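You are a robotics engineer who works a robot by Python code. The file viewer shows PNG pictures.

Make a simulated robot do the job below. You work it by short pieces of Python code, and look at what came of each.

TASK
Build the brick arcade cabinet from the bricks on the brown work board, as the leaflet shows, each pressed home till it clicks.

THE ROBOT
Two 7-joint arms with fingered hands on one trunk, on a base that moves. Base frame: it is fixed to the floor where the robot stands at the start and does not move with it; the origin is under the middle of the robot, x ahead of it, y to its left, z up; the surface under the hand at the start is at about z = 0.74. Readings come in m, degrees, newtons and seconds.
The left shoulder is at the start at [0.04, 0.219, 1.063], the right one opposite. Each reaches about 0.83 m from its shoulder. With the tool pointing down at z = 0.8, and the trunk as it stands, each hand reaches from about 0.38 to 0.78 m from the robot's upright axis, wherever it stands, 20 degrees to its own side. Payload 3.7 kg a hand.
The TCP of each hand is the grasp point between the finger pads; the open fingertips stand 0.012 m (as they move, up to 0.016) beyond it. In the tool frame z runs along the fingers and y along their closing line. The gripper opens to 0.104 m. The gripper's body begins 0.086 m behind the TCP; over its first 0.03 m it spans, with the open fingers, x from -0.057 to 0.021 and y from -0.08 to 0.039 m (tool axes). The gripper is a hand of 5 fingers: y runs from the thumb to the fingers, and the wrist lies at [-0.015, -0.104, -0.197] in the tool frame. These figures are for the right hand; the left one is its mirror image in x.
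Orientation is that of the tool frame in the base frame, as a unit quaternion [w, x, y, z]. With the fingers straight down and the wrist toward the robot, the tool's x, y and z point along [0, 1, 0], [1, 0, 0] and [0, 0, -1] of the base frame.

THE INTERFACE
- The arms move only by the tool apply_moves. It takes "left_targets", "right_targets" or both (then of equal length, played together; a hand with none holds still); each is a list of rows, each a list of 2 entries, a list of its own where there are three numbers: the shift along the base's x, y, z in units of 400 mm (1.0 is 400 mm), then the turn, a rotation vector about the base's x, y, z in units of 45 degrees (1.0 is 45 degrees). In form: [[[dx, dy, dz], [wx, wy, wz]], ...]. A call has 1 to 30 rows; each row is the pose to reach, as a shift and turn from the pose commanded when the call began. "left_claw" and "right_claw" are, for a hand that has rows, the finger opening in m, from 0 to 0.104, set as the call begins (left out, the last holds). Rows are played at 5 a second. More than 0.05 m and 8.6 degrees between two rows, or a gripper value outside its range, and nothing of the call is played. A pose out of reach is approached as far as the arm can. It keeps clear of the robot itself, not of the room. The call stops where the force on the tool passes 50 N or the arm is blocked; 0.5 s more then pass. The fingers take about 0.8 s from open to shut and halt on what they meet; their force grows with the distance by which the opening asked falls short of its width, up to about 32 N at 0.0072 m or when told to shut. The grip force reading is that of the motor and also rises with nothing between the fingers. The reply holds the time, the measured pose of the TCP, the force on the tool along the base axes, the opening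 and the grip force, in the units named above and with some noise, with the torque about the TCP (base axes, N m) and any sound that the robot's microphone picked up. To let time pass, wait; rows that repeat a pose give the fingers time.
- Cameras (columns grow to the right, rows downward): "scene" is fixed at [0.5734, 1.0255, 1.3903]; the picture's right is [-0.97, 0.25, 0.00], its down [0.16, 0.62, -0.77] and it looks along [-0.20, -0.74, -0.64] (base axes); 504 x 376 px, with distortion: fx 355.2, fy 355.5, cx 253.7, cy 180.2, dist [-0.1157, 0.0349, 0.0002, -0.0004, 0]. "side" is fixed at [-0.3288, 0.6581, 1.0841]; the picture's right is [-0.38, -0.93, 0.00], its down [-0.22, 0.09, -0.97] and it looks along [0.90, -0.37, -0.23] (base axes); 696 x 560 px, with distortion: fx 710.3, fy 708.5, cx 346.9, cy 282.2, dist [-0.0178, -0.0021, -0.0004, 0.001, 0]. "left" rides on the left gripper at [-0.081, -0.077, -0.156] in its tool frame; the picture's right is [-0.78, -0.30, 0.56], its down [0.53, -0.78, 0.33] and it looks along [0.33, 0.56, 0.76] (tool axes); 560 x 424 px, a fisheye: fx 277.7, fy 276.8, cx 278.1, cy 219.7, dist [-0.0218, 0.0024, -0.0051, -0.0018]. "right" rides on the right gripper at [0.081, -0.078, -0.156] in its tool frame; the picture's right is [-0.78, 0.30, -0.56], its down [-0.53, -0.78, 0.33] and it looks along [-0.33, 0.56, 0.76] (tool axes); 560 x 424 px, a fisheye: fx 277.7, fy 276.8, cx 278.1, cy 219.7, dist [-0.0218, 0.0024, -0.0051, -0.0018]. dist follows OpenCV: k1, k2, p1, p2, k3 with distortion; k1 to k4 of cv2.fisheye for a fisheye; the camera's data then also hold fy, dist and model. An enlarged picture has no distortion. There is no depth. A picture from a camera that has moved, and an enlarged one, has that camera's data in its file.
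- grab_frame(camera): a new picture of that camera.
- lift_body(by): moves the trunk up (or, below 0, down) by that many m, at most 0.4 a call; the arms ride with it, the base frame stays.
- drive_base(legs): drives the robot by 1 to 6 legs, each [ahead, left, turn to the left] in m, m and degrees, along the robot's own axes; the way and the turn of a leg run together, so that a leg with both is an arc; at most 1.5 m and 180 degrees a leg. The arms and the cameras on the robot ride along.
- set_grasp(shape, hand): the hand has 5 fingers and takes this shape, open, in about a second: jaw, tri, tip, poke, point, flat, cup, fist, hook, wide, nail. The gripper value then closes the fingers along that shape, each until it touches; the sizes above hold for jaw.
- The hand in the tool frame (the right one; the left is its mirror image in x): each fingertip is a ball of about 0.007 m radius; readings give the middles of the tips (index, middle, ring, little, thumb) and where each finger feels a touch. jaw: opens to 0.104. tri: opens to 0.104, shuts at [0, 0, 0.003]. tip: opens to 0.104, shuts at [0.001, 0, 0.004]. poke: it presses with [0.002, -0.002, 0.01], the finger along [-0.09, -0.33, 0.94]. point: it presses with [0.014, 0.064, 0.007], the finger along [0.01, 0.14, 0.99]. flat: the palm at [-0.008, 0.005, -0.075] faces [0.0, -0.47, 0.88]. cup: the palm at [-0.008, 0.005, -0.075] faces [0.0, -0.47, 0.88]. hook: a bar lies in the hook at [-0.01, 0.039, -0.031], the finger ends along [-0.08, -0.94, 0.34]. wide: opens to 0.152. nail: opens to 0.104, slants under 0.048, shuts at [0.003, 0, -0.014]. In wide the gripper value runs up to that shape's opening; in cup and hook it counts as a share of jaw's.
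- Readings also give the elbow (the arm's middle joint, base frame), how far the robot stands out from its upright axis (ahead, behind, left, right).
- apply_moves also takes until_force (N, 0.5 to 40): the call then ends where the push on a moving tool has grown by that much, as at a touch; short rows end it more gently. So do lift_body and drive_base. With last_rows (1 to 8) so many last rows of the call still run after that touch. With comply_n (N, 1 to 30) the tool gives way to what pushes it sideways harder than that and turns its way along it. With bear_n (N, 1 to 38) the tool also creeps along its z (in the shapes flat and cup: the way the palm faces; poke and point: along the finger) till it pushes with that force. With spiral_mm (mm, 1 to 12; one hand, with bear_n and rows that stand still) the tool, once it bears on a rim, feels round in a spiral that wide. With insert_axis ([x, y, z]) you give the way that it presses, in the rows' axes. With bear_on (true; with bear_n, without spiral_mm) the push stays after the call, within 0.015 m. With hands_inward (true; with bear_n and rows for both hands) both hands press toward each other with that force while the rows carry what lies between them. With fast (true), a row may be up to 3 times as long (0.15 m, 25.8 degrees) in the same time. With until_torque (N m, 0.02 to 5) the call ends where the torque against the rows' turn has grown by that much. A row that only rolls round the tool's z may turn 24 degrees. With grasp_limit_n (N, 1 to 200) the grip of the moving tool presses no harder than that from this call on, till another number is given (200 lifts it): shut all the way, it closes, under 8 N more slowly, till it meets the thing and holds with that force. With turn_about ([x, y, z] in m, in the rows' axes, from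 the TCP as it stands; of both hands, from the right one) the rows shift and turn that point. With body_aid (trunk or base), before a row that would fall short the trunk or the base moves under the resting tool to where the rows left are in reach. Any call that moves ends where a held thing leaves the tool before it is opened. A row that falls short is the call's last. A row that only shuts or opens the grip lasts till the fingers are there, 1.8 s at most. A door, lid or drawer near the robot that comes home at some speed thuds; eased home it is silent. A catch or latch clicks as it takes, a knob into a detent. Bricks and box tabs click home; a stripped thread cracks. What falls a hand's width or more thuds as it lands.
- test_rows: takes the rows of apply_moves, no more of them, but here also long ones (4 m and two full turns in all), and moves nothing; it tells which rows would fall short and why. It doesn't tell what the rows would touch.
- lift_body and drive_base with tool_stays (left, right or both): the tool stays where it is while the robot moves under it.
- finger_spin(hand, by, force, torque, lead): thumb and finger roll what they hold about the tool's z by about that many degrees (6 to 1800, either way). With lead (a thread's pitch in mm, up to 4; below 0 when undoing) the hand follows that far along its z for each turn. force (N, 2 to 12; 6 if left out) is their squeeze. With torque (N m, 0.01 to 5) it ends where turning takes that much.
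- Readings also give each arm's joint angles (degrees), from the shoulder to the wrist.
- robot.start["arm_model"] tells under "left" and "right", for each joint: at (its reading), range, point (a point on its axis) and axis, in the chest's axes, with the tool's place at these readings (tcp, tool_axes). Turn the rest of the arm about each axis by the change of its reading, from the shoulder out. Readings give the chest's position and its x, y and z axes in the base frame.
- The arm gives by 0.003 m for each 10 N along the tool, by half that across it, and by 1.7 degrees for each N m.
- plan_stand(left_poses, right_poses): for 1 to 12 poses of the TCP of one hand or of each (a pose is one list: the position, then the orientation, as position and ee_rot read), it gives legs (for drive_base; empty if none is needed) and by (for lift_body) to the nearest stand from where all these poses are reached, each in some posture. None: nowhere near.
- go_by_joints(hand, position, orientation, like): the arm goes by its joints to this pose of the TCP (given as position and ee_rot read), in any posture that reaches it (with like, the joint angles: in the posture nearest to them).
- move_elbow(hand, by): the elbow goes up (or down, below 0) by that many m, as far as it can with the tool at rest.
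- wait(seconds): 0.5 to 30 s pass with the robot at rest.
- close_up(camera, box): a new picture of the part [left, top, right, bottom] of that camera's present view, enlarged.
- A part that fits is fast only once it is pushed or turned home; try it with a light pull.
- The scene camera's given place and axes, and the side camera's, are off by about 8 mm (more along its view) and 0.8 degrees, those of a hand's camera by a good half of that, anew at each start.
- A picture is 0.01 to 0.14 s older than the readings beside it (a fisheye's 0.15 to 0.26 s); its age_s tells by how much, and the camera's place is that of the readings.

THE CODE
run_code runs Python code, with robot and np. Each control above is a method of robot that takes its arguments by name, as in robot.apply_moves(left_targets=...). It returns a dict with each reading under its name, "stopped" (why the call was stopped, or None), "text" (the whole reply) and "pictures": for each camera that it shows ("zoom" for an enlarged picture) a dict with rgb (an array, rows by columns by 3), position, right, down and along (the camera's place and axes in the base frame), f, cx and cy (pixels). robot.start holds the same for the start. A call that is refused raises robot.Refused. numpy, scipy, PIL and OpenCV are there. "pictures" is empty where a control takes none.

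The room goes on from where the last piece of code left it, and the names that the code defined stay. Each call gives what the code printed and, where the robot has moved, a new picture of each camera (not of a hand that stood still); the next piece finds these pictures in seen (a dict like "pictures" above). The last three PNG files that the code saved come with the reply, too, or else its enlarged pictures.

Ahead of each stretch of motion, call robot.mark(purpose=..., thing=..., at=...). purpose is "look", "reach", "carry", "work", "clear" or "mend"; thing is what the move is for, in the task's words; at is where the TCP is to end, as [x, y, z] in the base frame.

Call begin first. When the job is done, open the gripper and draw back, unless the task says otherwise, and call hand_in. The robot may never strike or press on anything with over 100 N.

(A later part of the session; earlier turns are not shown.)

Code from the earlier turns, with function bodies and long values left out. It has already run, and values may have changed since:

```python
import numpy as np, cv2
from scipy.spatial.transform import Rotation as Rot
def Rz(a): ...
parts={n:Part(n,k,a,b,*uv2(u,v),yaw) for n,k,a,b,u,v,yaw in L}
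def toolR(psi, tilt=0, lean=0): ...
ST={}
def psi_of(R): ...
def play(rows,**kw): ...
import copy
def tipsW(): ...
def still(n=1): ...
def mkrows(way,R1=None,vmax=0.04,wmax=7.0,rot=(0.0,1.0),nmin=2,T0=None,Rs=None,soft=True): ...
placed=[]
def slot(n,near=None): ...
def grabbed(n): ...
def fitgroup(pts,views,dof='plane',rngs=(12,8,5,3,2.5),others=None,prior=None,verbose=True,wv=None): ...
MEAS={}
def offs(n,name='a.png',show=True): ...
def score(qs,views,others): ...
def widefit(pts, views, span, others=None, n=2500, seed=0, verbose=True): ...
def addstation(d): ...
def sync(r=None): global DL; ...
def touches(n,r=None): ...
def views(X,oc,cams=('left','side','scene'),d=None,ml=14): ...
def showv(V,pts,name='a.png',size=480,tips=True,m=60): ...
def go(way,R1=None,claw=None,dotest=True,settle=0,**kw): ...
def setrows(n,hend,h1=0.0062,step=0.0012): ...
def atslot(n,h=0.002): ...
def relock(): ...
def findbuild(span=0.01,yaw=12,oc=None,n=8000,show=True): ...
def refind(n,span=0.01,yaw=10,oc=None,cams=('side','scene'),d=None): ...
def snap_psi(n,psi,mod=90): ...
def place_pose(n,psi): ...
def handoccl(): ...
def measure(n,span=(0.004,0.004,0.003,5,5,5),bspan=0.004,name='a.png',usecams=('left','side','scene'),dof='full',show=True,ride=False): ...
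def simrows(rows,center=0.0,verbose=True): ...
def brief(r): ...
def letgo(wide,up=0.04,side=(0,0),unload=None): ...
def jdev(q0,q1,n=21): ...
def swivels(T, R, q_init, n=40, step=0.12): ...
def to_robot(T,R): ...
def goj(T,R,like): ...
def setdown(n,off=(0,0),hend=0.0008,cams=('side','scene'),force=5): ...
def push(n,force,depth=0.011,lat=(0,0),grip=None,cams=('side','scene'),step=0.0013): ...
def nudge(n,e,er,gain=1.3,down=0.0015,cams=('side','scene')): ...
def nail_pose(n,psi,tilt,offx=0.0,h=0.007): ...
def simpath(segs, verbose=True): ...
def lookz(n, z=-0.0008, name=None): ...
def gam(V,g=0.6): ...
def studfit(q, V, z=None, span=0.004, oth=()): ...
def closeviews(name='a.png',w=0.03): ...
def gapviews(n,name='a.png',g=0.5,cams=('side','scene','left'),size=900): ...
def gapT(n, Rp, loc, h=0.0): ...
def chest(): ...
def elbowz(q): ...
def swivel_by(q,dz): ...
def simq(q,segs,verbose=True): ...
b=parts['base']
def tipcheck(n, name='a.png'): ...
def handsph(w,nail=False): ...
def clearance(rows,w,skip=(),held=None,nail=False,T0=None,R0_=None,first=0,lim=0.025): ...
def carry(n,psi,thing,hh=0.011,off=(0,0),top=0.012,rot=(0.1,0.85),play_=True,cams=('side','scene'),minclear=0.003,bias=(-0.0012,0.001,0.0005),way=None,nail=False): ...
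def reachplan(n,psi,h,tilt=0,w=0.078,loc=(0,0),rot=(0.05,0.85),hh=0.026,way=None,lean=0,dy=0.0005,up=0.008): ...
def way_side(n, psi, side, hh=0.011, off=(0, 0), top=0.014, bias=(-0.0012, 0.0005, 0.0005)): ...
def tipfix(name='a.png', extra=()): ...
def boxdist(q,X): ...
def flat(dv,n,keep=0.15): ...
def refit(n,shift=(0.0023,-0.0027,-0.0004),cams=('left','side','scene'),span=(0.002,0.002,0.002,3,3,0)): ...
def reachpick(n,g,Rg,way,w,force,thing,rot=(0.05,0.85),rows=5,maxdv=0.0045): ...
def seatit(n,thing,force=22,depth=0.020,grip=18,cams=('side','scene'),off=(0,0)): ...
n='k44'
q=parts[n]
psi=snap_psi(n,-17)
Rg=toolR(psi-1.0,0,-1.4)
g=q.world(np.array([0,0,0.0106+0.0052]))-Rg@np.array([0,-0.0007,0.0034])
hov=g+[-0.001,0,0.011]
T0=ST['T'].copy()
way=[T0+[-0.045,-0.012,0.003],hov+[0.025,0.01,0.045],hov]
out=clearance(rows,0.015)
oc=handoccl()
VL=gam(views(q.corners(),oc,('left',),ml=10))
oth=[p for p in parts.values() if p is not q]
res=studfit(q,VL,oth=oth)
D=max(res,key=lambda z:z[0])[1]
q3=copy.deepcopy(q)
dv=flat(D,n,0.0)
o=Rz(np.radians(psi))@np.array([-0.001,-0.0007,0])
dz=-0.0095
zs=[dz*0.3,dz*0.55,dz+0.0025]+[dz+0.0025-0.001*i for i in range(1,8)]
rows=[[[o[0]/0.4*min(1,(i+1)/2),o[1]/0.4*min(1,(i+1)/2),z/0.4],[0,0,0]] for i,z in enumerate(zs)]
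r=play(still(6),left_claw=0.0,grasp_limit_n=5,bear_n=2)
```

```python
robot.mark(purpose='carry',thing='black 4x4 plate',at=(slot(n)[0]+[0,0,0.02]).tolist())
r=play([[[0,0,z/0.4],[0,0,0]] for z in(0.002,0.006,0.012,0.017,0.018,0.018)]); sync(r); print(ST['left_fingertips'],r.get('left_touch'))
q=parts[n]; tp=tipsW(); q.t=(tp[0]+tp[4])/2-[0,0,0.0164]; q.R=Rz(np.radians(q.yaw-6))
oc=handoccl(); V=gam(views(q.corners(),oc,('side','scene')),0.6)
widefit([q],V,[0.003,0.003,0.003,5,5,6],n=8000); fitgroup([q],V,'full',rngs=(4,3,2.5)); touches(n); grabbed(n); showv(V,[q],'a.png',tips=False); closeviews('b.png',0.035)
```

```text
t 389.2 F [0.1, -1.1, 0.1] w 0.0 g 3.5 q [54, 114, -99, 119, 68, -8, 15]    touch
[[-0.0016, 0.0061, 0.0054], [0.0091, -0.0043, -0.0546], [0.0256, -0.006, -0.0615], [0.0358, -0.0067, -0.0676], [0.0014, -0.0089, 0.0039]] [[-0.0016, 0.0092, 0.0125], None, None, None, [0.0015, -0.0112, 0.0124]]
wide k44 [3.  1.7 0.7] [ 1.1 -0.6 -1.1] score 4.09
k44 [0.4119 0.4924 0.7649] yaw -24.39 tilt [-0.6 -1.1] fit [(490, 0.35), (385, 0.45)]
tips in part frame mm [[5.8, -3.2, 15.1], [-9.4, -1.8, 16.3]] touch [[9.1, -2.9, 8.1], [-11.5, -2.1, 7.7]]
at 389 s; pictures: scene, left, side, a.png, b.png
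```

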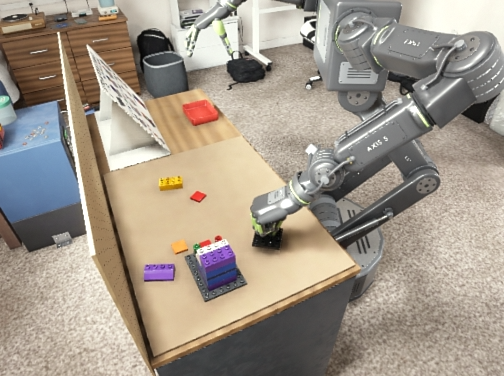

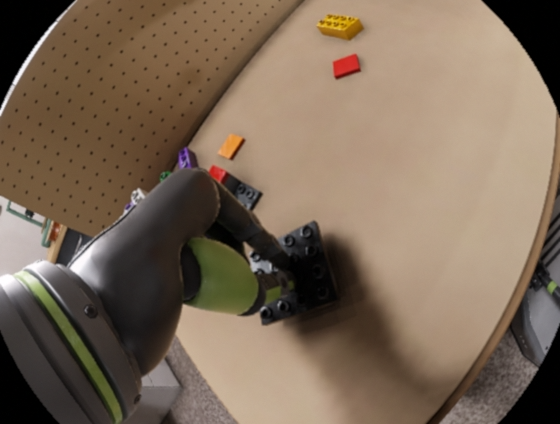

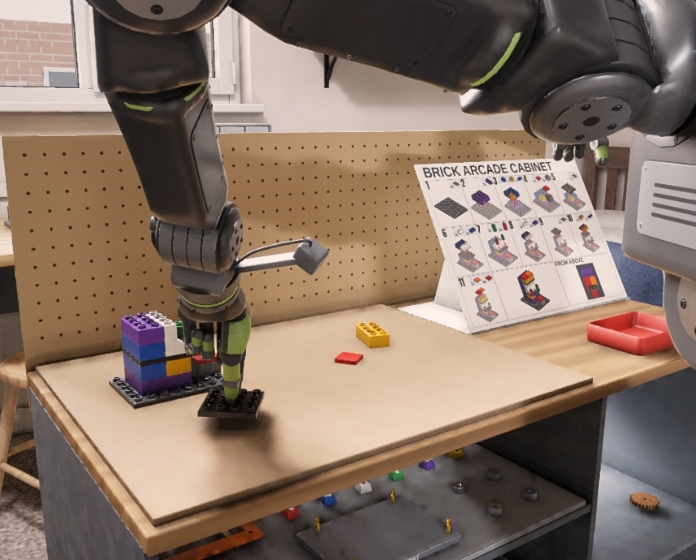

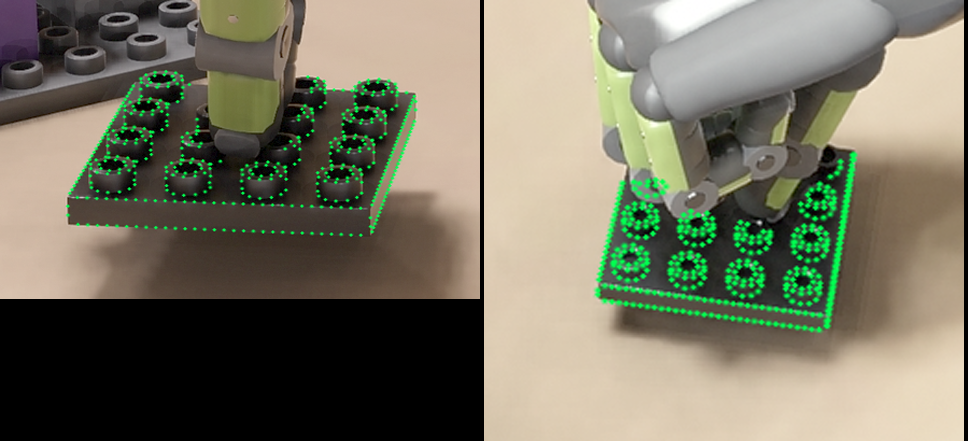

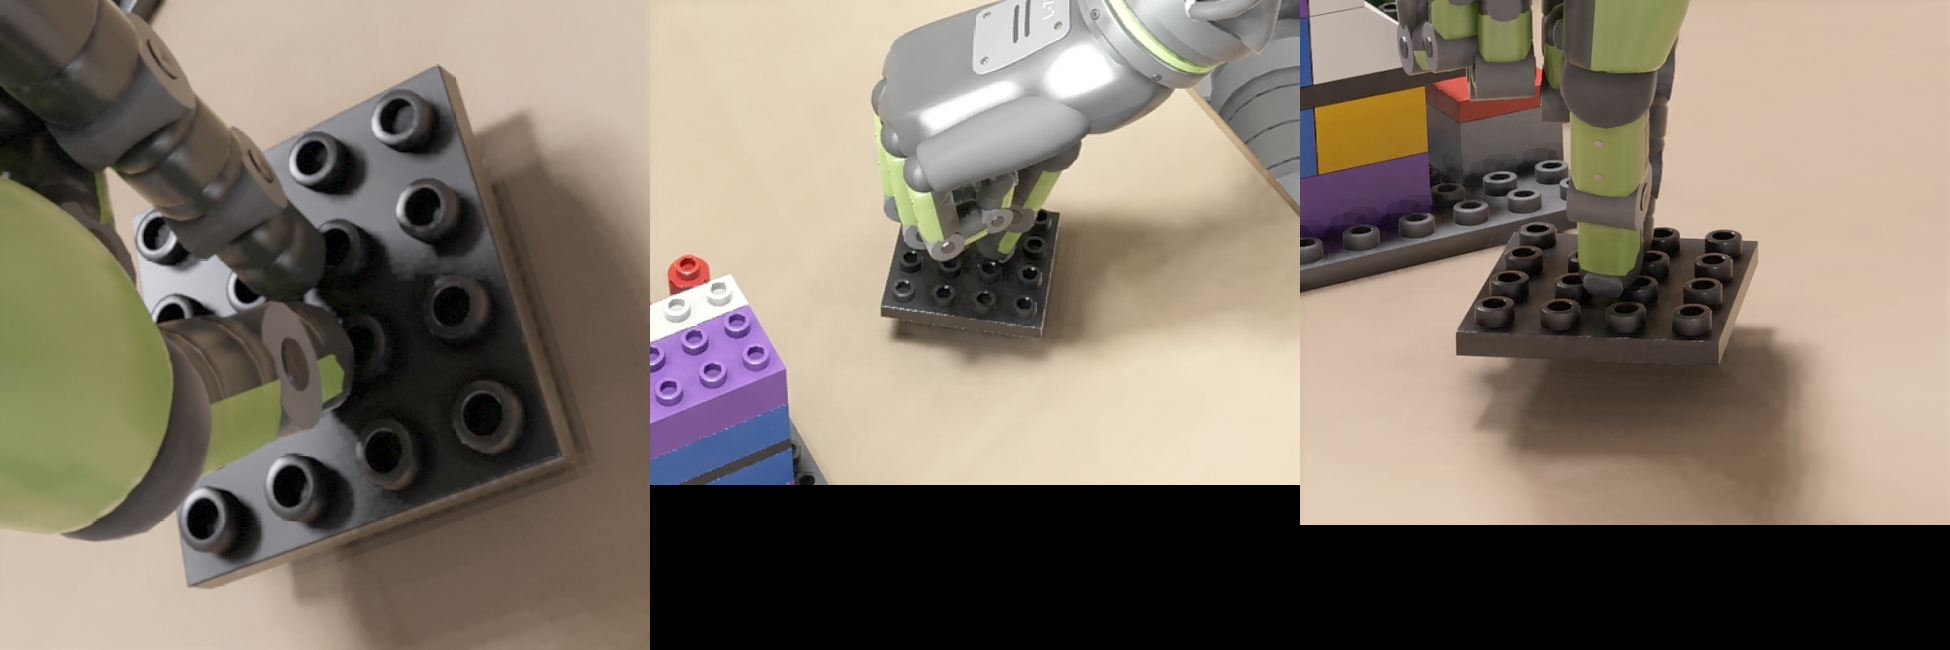

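```python
psiP=b.yaw-90+6.5; Tt,Rt=place_pose(n,psiP); print(psi_of(Rt)); hov=Tt+[0,0,0.011]+[-0.0005,0.0005,0.001]; T0=ST['T'].copy()
way=[T0+[0.008,0.004,0.035],T0+[0.04,0.02,0.08],hov+[-0.04,-0.018,0.011],hov]
rows=mkrows(way,Rt,rot=(0.05,0.85)); simq(ST['left_joint angles'],[(way,Rt,dict(rot=(0.05,0.85)))])
e,er=carry(n,psiP,'black 4x4 plate',way=way,rot=(0.05,0.85)); touches(n)
```

```text
19.66784266776719
   13 rows; end q [ 67. 102. -82. 104.  61. -46.  52.] elbow [0.16 0.6  1.14] err 0.0 j6 max -8 max step 8.0
clearance mm (row): {'held-w14': (np.float64(8.1), 12), 'held-p2': (np.float64(8.1), 12), 'w14': (np.float64(16.8), 12), 'p2': (np.float64(17.0), 12)}
elbow z [1.19, 1.2, 1.2, 1.19, 1.19, 1.18, 1.17, 1.16, 1.15, 1.15, 1.15, 1.15, 1.15] end [ 66. 103. -82. 105.  61. -45.  52.] maxerr 0.0
t 392.2 F [-0.7, 0.1, 0.3] w 0.0 g 3.0 q [62, 103, -78, 105, 62, -44, 52]    touch
   T [0.5432 0.5566 0.8681] err mm [ 0.7  0.7 -1.7] roterr [-0.32  0.07 -0.35] elbow [0.1587, 0.5961, 1.1522]
base [0.5457 0.5412] yaw 103.06 moved [-1.  -0.9] -0.2 med 0.41
scores [4.17, 4.17, 4.17] k44 [0.5436 0.5574 0.8479] yaw 12.82 tilt [ 0.2 -0.3] fit [(449, 0.48), (392, 0.36)]
OFFSET from its place (cols,back,up) mm [ 1.63  0.33 10.48] turn deg [ 0.33  0.09 -0.24]
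tips in part frame mm [[5.8, -1.6, 15.0], [-9.5, -0.3, 16.1]] touch [[9.1, -0.6, 8.5], [-11.2, 0.5, 7.7]]
at 392 s; pictures: scene, left, side, a.png
```

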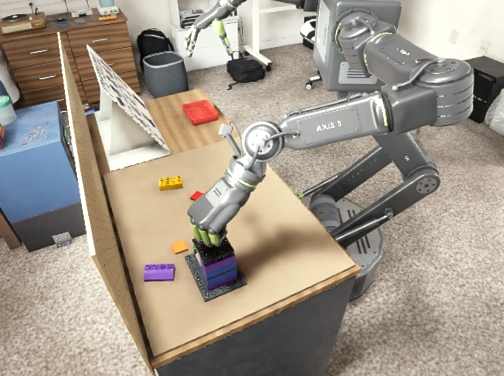

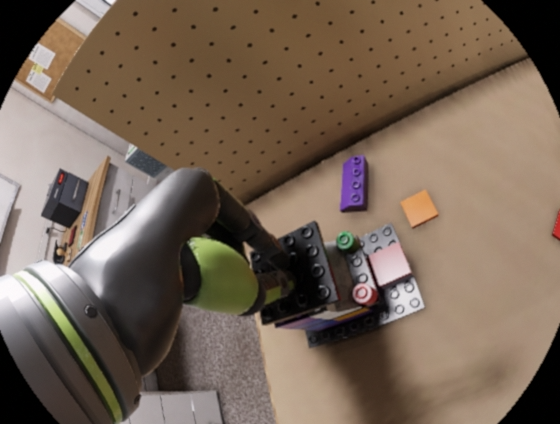

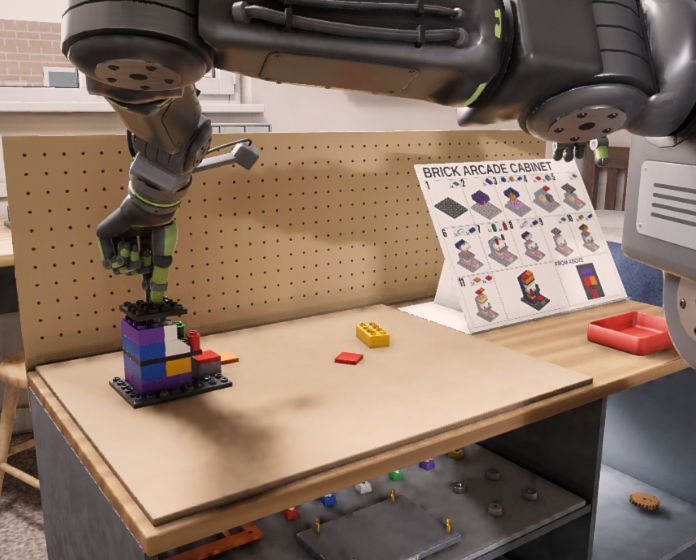

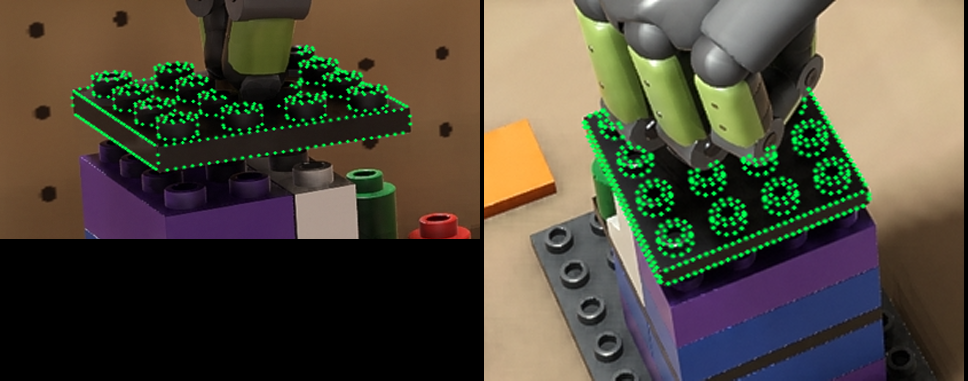

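```python
robot.mark(purpose='work',thing='black 4x4 plate onto the tower',at=(ST['T']-[0,0,0.0105]).tolist())
rows,Tt=setrows(n,0.0018,h1=0.0062); r=play(rows); sync(r); print((ST['T']-Tt)*1000)
atslot(n,0.0036); e,er=measure(n,span=(0.003,0.003,0.002,4,4,3),usecams=('side','scene'),ride=True); touches(n)
```

```text
t 393.7 F [-0.4, -0.1, 2.7] w 0.0 g 2.8 q [61, 103, -80, 105, 60, -42, 55]    touch
[-1.38491164  0.25034034  3.90494718]
base [0.5458 0.5417] yaw 103.23 moved [0.1 0.5] 0.2 med 0.40
scores [4.02, 4.02, 4.02] k44 [0.5423 0.5574 0.8411] yaw 13.17 tilt [-0. -0.] fit [(440, 0.49), (392, 0.41)]
OFFSET from its place (cols,back,up) mm [0.13 0.13 3.66] turn deg [ 0.03 -0.05 -0.05]
tips in part frame mm [[4.2, -1.6, 15.3], [-11.1, -0.3, 16.3]] touch [[6.6, 0.7, 8.9], [-12.8, -0.5, 7.9]]
at 394 s; pictures: scene, left, side, a.png
```

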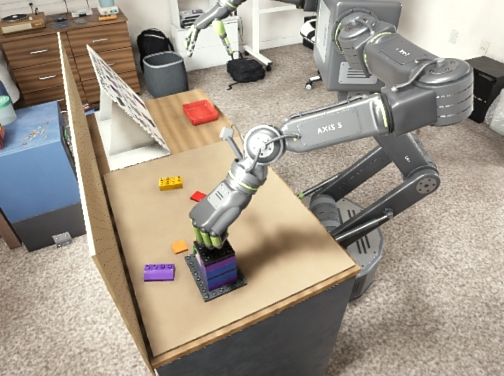

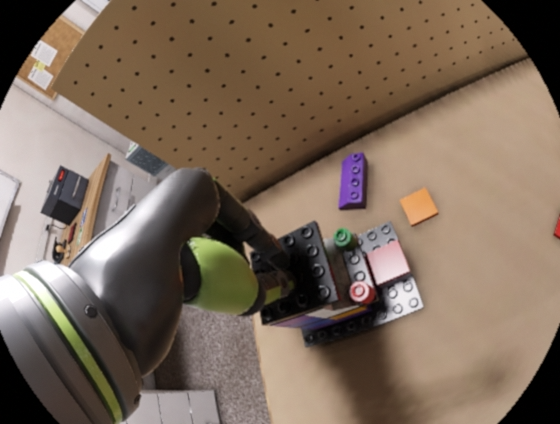

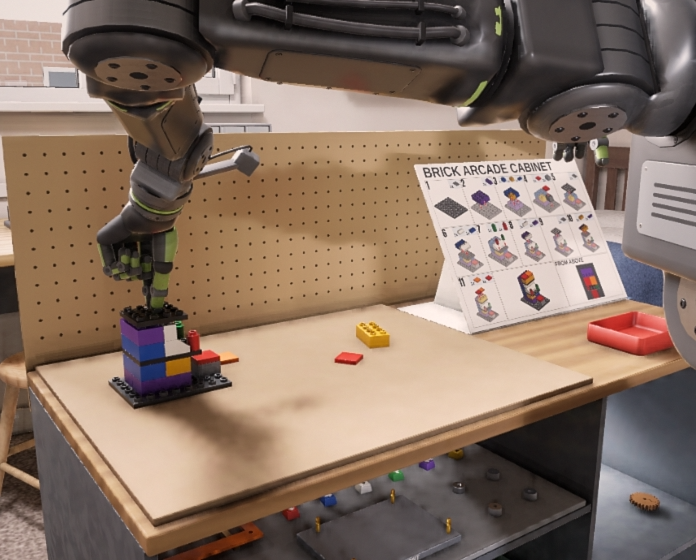

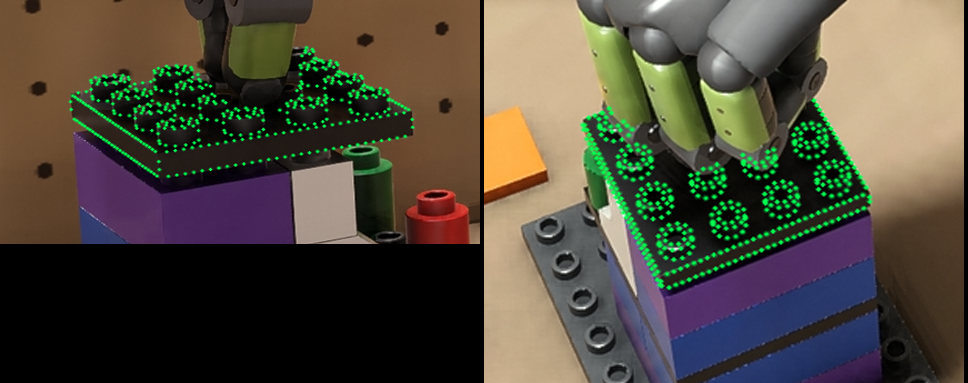

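```python
zs=[0.003,0.006,0.009,0.0115,0.0135,0.015,0.016]
r=play([[[0,0,-z/0.4],[0,0,0]] for z in zs]); sync(r); print(r['left_wrist_torque'],r.get('left_touch'),r['left_fingertips'][0],r['left_fingertips'][4])
atslot(n,0.0 if 'click' in r['text'] else 0.002)
e,er=measure(n,span=(0.002,0.002,0.0025,4,4,2),usecams=('side','scene'),ride=True,show=False); touches(n); gapviews(n,size=800,cams=('side','scene'))
```

```text
t 395.3 F [-1.8, -1.3, 23.3] w 0.0 g 4.4 q [61, 103, -80, 104, 59, -40, 56]    touch
[-0.04, 0.13, 0.02] [[-0.0007, 0.0093, 0.0116], None, None, None, [0.0016, -0.011, 0.0095]] [-0.0016, 0.0061, 0.0054] [0.0014, -0.0089, 0.0039]
base [0.5458 0.5417] yaw 103.24 moved [ 0. -0.] 0.0 med 0.40
scores [3.24, 3.25, 3.25] k44 [0.5416 0.5576 0.8366] yaw 13.52 tilt [-0.6 -0.4] fit [(293, 0.9), (340, 1.05)]
OFFSET from its place (cols,back,up) mm [-0.51  0.52 -0.76] turn deg [ 0.24 -0.71  0.28]
tips in part frame mm [[6.4, -3.6, 16.5], [-8.9, -2.2, 17.5]] touch [[9.7, -2.6, 10.4], [-10.8, -2.4, 11.8]]
at 395 s; pictures: scene, left, side, a.png
```

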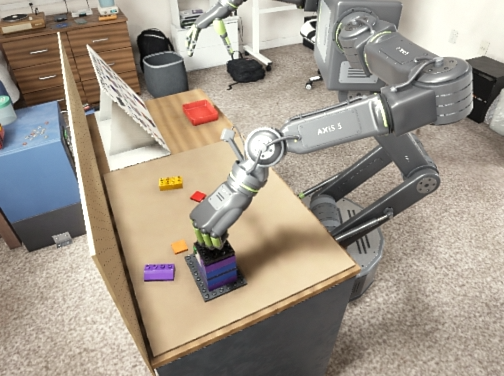

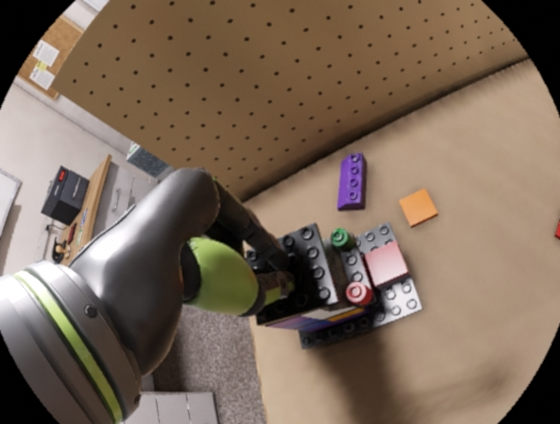

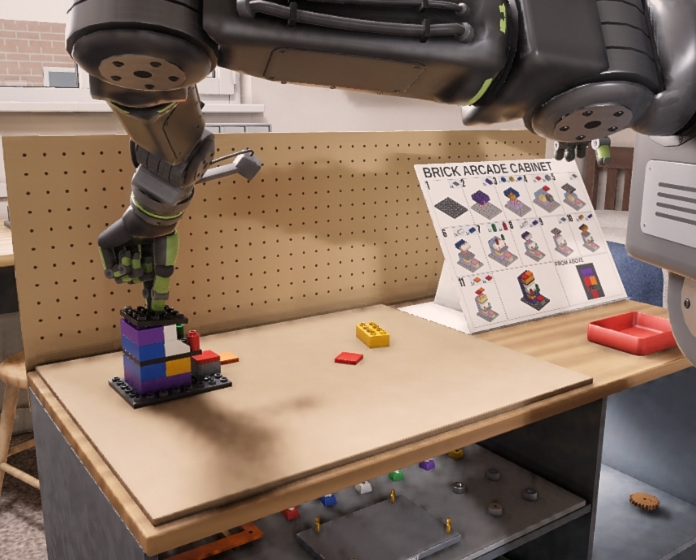

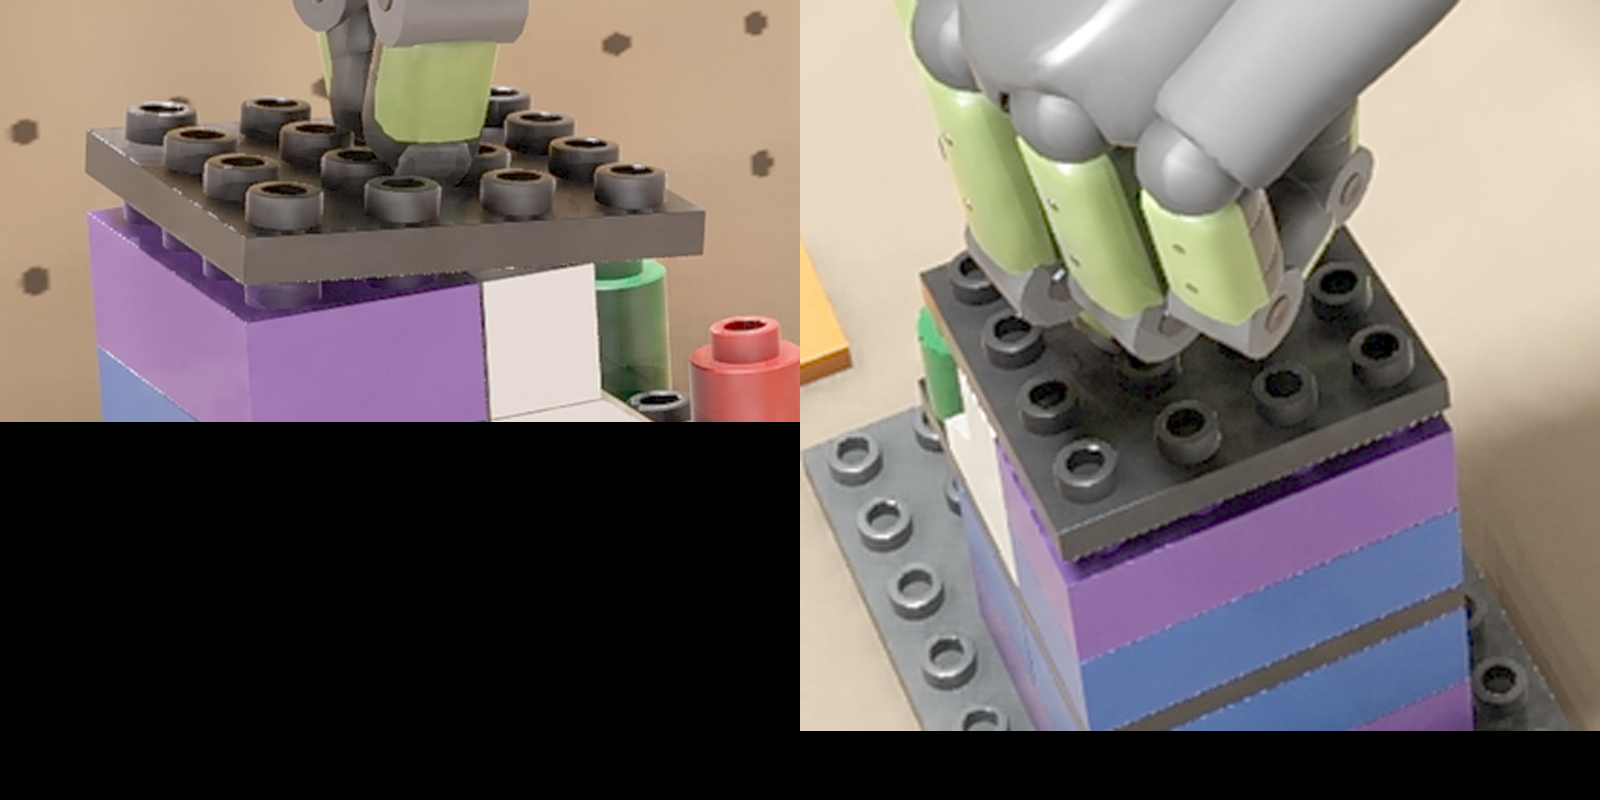

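```python
Rm=b.R@Rz(-np.pi/2); q=parts[n]; atslot(n,0.0018); q.R=Rot.from_rotvec(Rm[:,0]*np.radians(6.5)).as_matrix()@q.R
e,er=measure(n,span=(0.001,0.001,0.001,2,2,1),usecams=('side','scene'),ride=True,name='b.png')
robot.mark(purpose='work',thing='press the back of the black 4x4 plate home',at=(ST['T']+Rm@np.array([0,0.016,0])).tolist())
r=play([[[0,0,z/0.4],[0,0,0]] for z in(0.004,0.009,0.012)]); sync(r)
r=play([[[0,0,z/0.4],[0,0,0]] for z in(0.002,0.006,0.012,0.014)],left_claw=0.0105); sync(r); print(r['left_fingertips'][0],r['left_fingertips'][4])
e,er=measure(n,span=(0.001,0.001,0.001,3,2,1),usecams=('side','scene'),ride=True)
```

```text
base [0.5458 0.5417] yaw 103.22 moved [-0.  0.] -0.0 med 0.40
scores [4.03, 4.03, 4.03] k44 [0.5422 0.5575 0.8393] yaw 13.21 tilt [ 1.2 -6. ] fit [(441, 0.5), (399, 0.36)]
OFFSET from its place (cols,back,up) mm [0.11 0.23 1.87] turn deg [ 6.15 -0.22  0.  ]
t 396.1 F [0.6, -0.5, 4.6] w 0.0 g 5.1 q [60, 103, -80, 105, 60, -42, 56]    touch
t 397.2 F [0.4, 0.3, -0.1] w 0.0118 g 0.0 q [61, 104, -78, 106, 61, -44, 54]    
[-0.0009, 0.0116, 0.0035] [0.0005, -0.0143, 0.0032]
base [0.5443 0.542 ] yaw 104.22 moved [-1.5  0.3] 1.0 med 0.42
scores [3.98, 3.98, 3.98] k44 [0.5405 0.5577 0.8393] yaw 14.26 tilt [ 1.2 -6. ] fit [(528, 0.51), (425, 0.34)]
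OFFSET from its place (cols,back,up) mm [0.1  0.22 1.91] turn deg [ 6.14 -0.28  0.05]
at 397 s; pictures: scene, left, side, b.png, a.png
```

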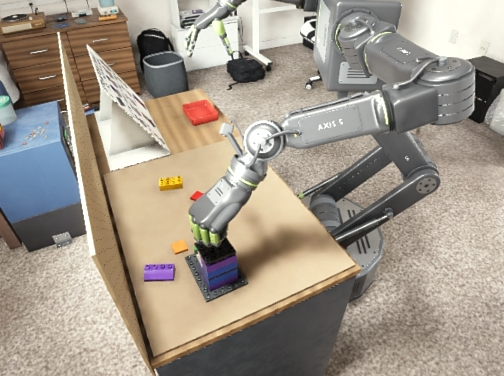

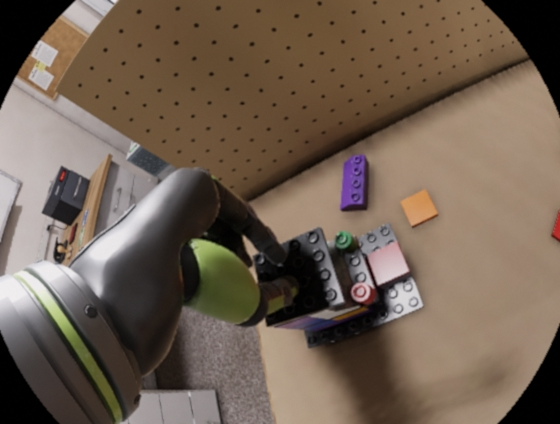

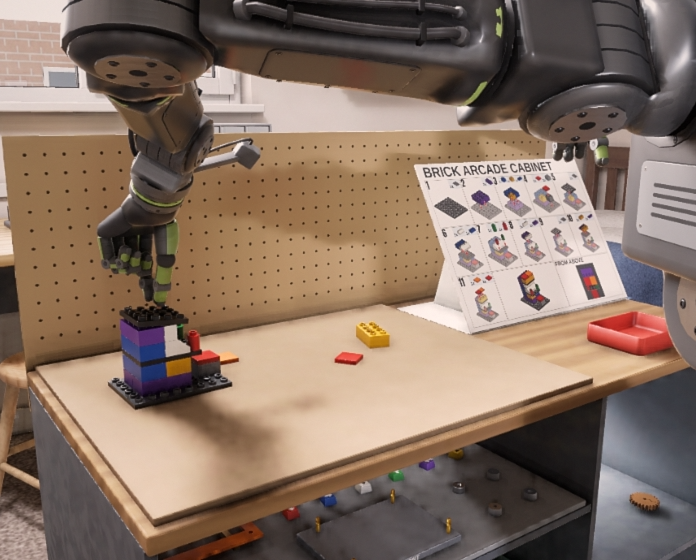

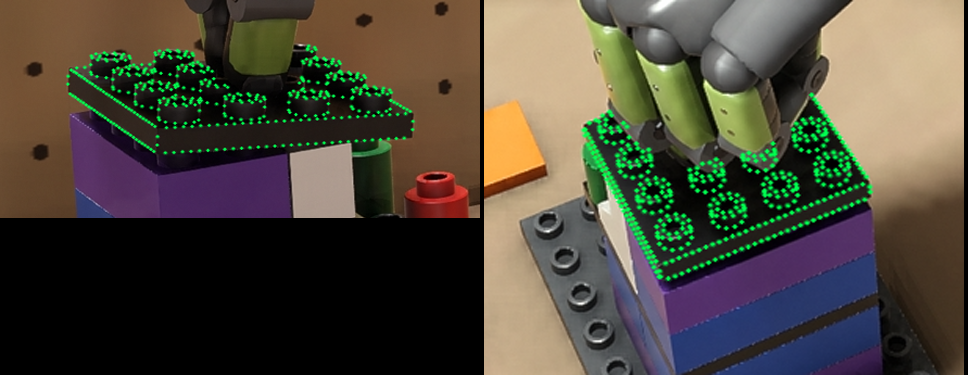

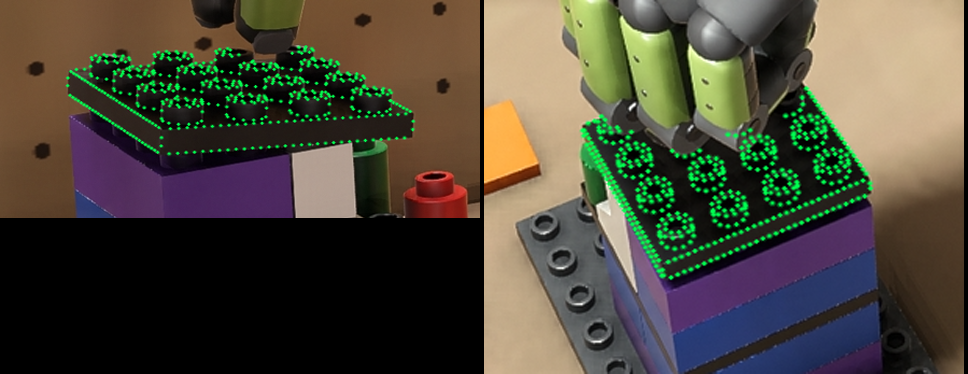

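```python
Rm=b.R@Rz(-np.pi/2); Rp=toolR(b.yaw-90-26.6,0,1.0); Tg=gapT(n,Rp,(0,0.008))+[-0.0012,0.0008,0]; T0=ST['T'].copy(); print(T0,Tg)
hov=Tg+[0,0,0.0135]
simq(ST['left_joint angles'],[([hov],Rp,{}),([Tg],Rp,{})])
r=go([0.5*(T0+hov)+[0,0,0.002],hov],Rp,claw=0.0215,grasp_limit_n=200,settle=2); print(r['left_fingertips'][0],r['left_fingertips'][4])
D=tipcheck(n)
```

```text
[0.54064475 0.55619141 0.87011929] [0.53779487 0.56590414 0.85614074]
   11 rows; end q [ 62. 102. -79.  91. 105. -38. -15.] elbow [0.16 0.6  1.15] err 0.0 j6 max -35 max step 15.0
   5 rows; end q [ 62. 101. -81.  91. 105. -36. -16.] elbow [0.16 0.6  1.15] err 0.0 j6 max -36 max step 1.0
t 399.9 F [0.0, 0.2, 0.4] w 0.0216 g 0.0 q [65, 103, -81, 92, 104, -39, -14]    
   T [0.538  0.5655 0.8682] err mm [ 0.2 -0.4 -1.4] roterr [-0.06  0.01 -0.06] elbow [0.1518, 0.5953, 1.1478]
[-0.0006, 0.0177, 0.0035] [-0.0007, -0.0183, 0.0024]
[(np.float64(3.74), [-1.2, 1.2, -2.0]), (np.float64(3.89), [-1.8, 1.0, -1.0]), (np.float64(3.87), [-2.2, 0.6, 0.0]), (np.float64(3.82), [-2.8, 0.4, 1.0]), (np.float64(3.61), [-3.4, 0.0, 2.0])]
tips over it (cols,back,up) [[17.0, -1.4, 25.1], [-15.2, 14.6, 26.8]]
at 400 s; pictures: scene, left, side, a.png
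```

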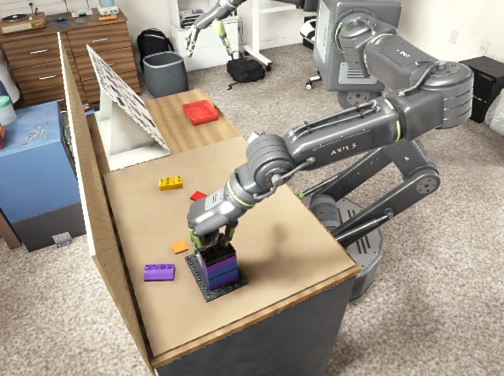

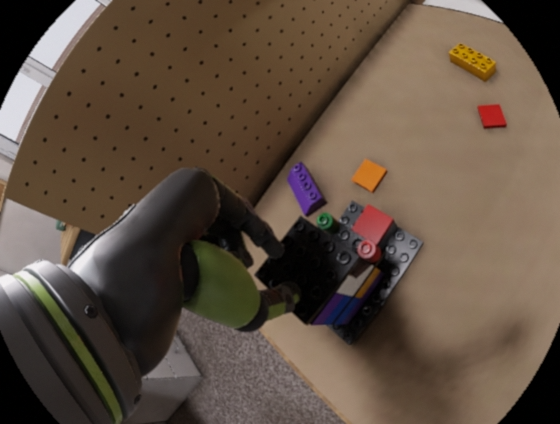

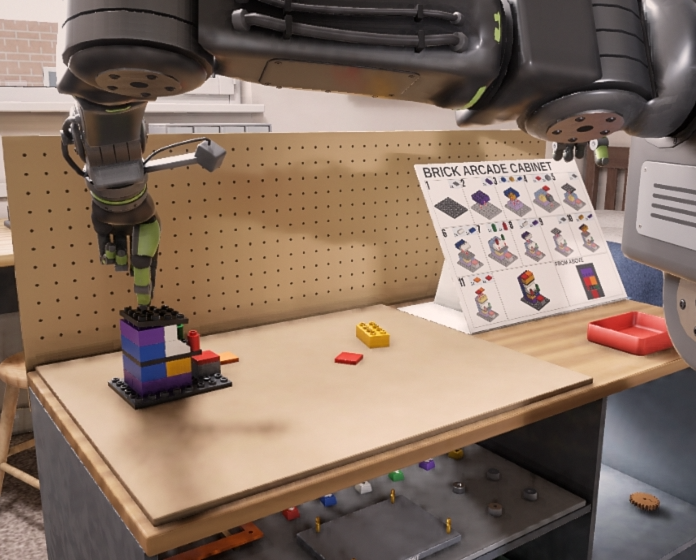

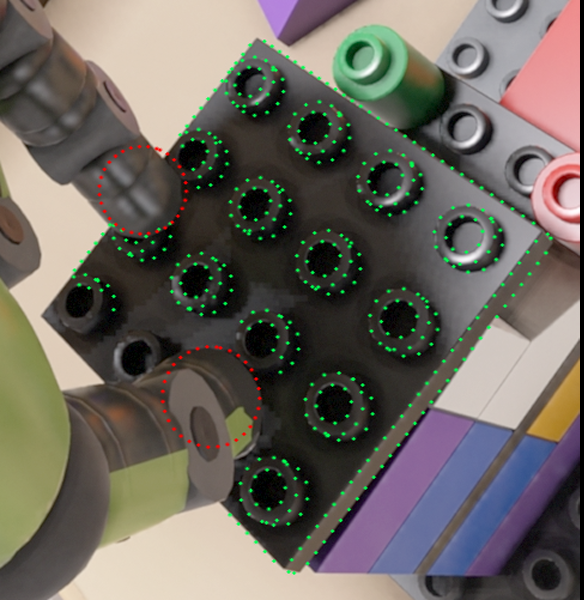

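```python
o=Rm@np.array([-0.0009,0.0012,0]); T1=ST['T'].copy()
zs=[0.004,0.008,0.011,0.014,0.017,0.020,0.023,0.0255,0.0275,0.029]
r=play([[[o[0]/0.4,o[1]/0.4,-z/0.4],[0,0,0]] for z in zs]); sync(r); print((ST['T']-T1)*1000,r['left_wrist_torque'],r.get('left_touch'))
def loadpt(r):
    F=np.array(r['left_force']); tq=np.array(r['left_wrist_torque']); rz=-0.011
    p=np.array([(rz*F[0]-tq[1])/F[2],(tq[0]+rz*F[1])/F[2],0]); print('load at tool y',round(float(p@ST['R'][:,1])*1000,1),'x',round(float(p@ST['R'][:,0])*1000,1))
loadpt(r)
def bestfit(n,cands):
    Rm=parts['base'].R@Rz(-np.pi/2); q=parts[n]; oc=handoccl(); V=gam(views(q.corners(),oc,('side','scene')),0.6); oth=[p for p in parts.values() if p is not q]; res=[]
    for h,ax,ay in cands:
        atslot(n,h); q2=copy.deepcopy(q); q2.R=Rot.from_rotvec(Rm@np.radians([ax,ay,0])).as_matrix()@q2.R
        fitgroup([q2],V,'full',rngs=(5,4,3,2.5),prior=[0.0007,0.0007,0.003,0.08,0.08,0.01],others=oth,verbose=False); res.append((score([q2],V,oth),q2))
    q2=max(res,key=lambda z:z[0])[1]; q.t,q.R=q2.t,q2.R; MEAS.update(V={},oc=oc); return offs(n,show=False)
placed_=findbuild(0.002,2,oc=handoccl(),show=False,n=1500)
e,er=bestfit(n,[(0,0,0),(0.001,0,0),(0.001,3,0),(0.002,6,0),(0.001,0,2),(0.001,0,-2),(0.0015,3,2),(0.0015,3,-2),(0.0015,0,-3)]); gapviews(n,size=800,cams=('side','scene'))
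```

```text
t 402.4 F [-0.8, -0.7, 29.2] w 0.0208 g 0.0 q [64, 102, -83, 91, 105, -36, -16]    touch
[ 9.67646048e-01 -6.70087069e-03 -9.44804654e+00] [-0.03, 0.19, -0.01] [[-0.0032, 0.0176, 0.0116], None, None, None, [-0.0028, -0.0213, 0.0124]]
load at tool y -5.9 x -2.0
base [0.5442 0.542 ] yaw 104.24 moved [-0.1  0. ] 0.0 med 0.37
OFFSET from its place (cols,back,up) mm [0.01 0.17 1.54] turn deg [ 2.99 -1.09 -0.05]
at 402 s; pictures: scene, left, side, a.png
```

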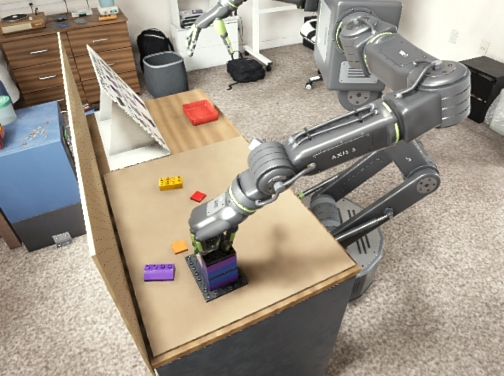

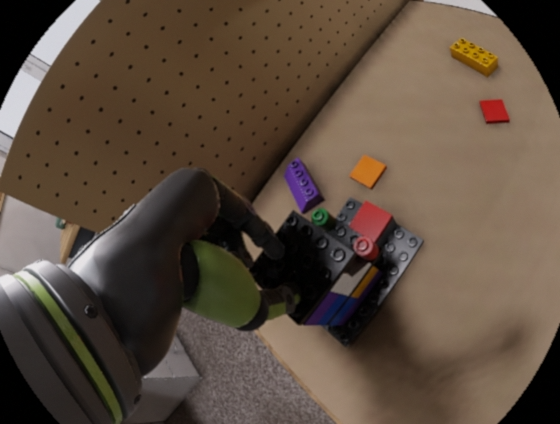

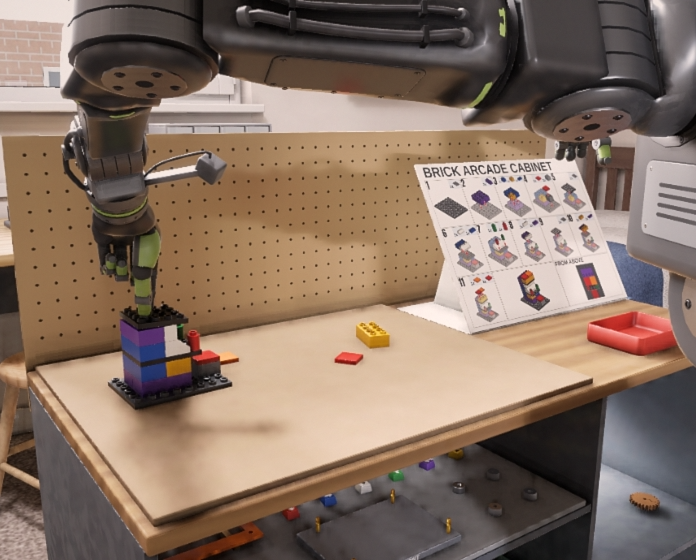

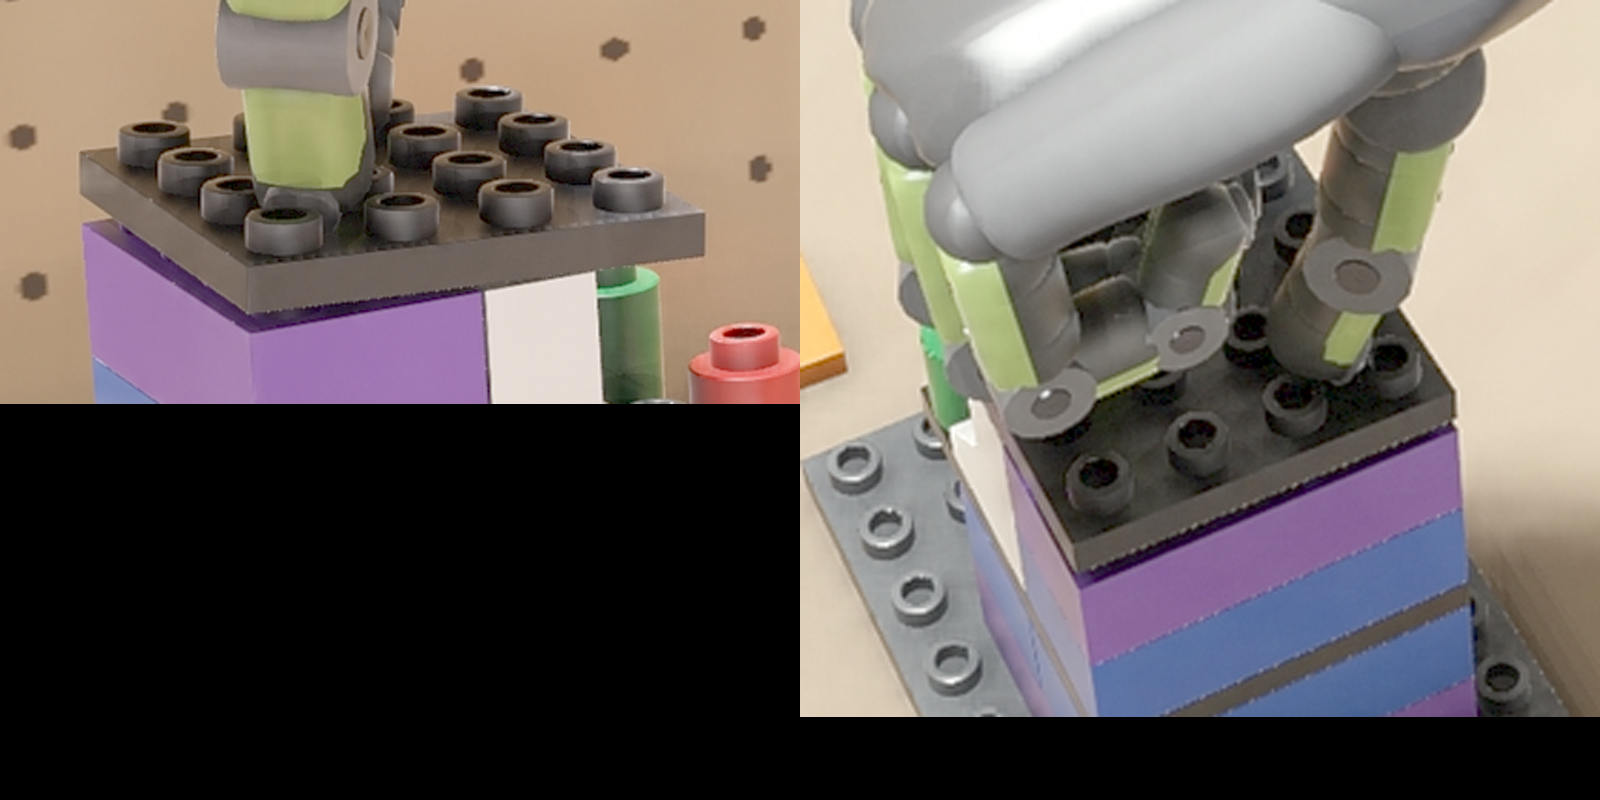

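```python
ax=ST['R'][:,0]*0.8/45
rows=[[[0,0,-z/0.4],(ax*u).tolist()] for z,u in((0.002,0.4),(0.004,0.8),(0.0058,1),(0.007,1),(0.007,1))]
r=play(rows); sync(r); loadpt(r)
findbuild(0.002,2,oc=handoccl(),show=False,n=1500)
CAND=[(0,0,0),(0.001,0,0),(0.001,3,0),(0.001,0,2),(0.001,0,-2),(0.0015,3,2),(0.0015,3,-2),(0.0015,0,-3)]
e,er=bestfit(n,CAND); gapviews(n,size=800,cams=('side','scene'))
```

```text
t 403.9 F [-3.4, 0.5, 35.2] w 0.0214 g 0.1 q [64, 101, -83, 90, 105, -36, -16]  ['heard: click']  touch
load at tool y -0.7 x -2.6
base [0.5443 0.542 ] yaw 104.25 moved [ 0.1 -0. ] 0.0 med 0.38
OFFSET from its place (cols,back,up) mm [0.03 0.12 0.09] turn deg [-0.17  0.04 -0.16]
at 404 s; pictures: scene, side, a.png
```

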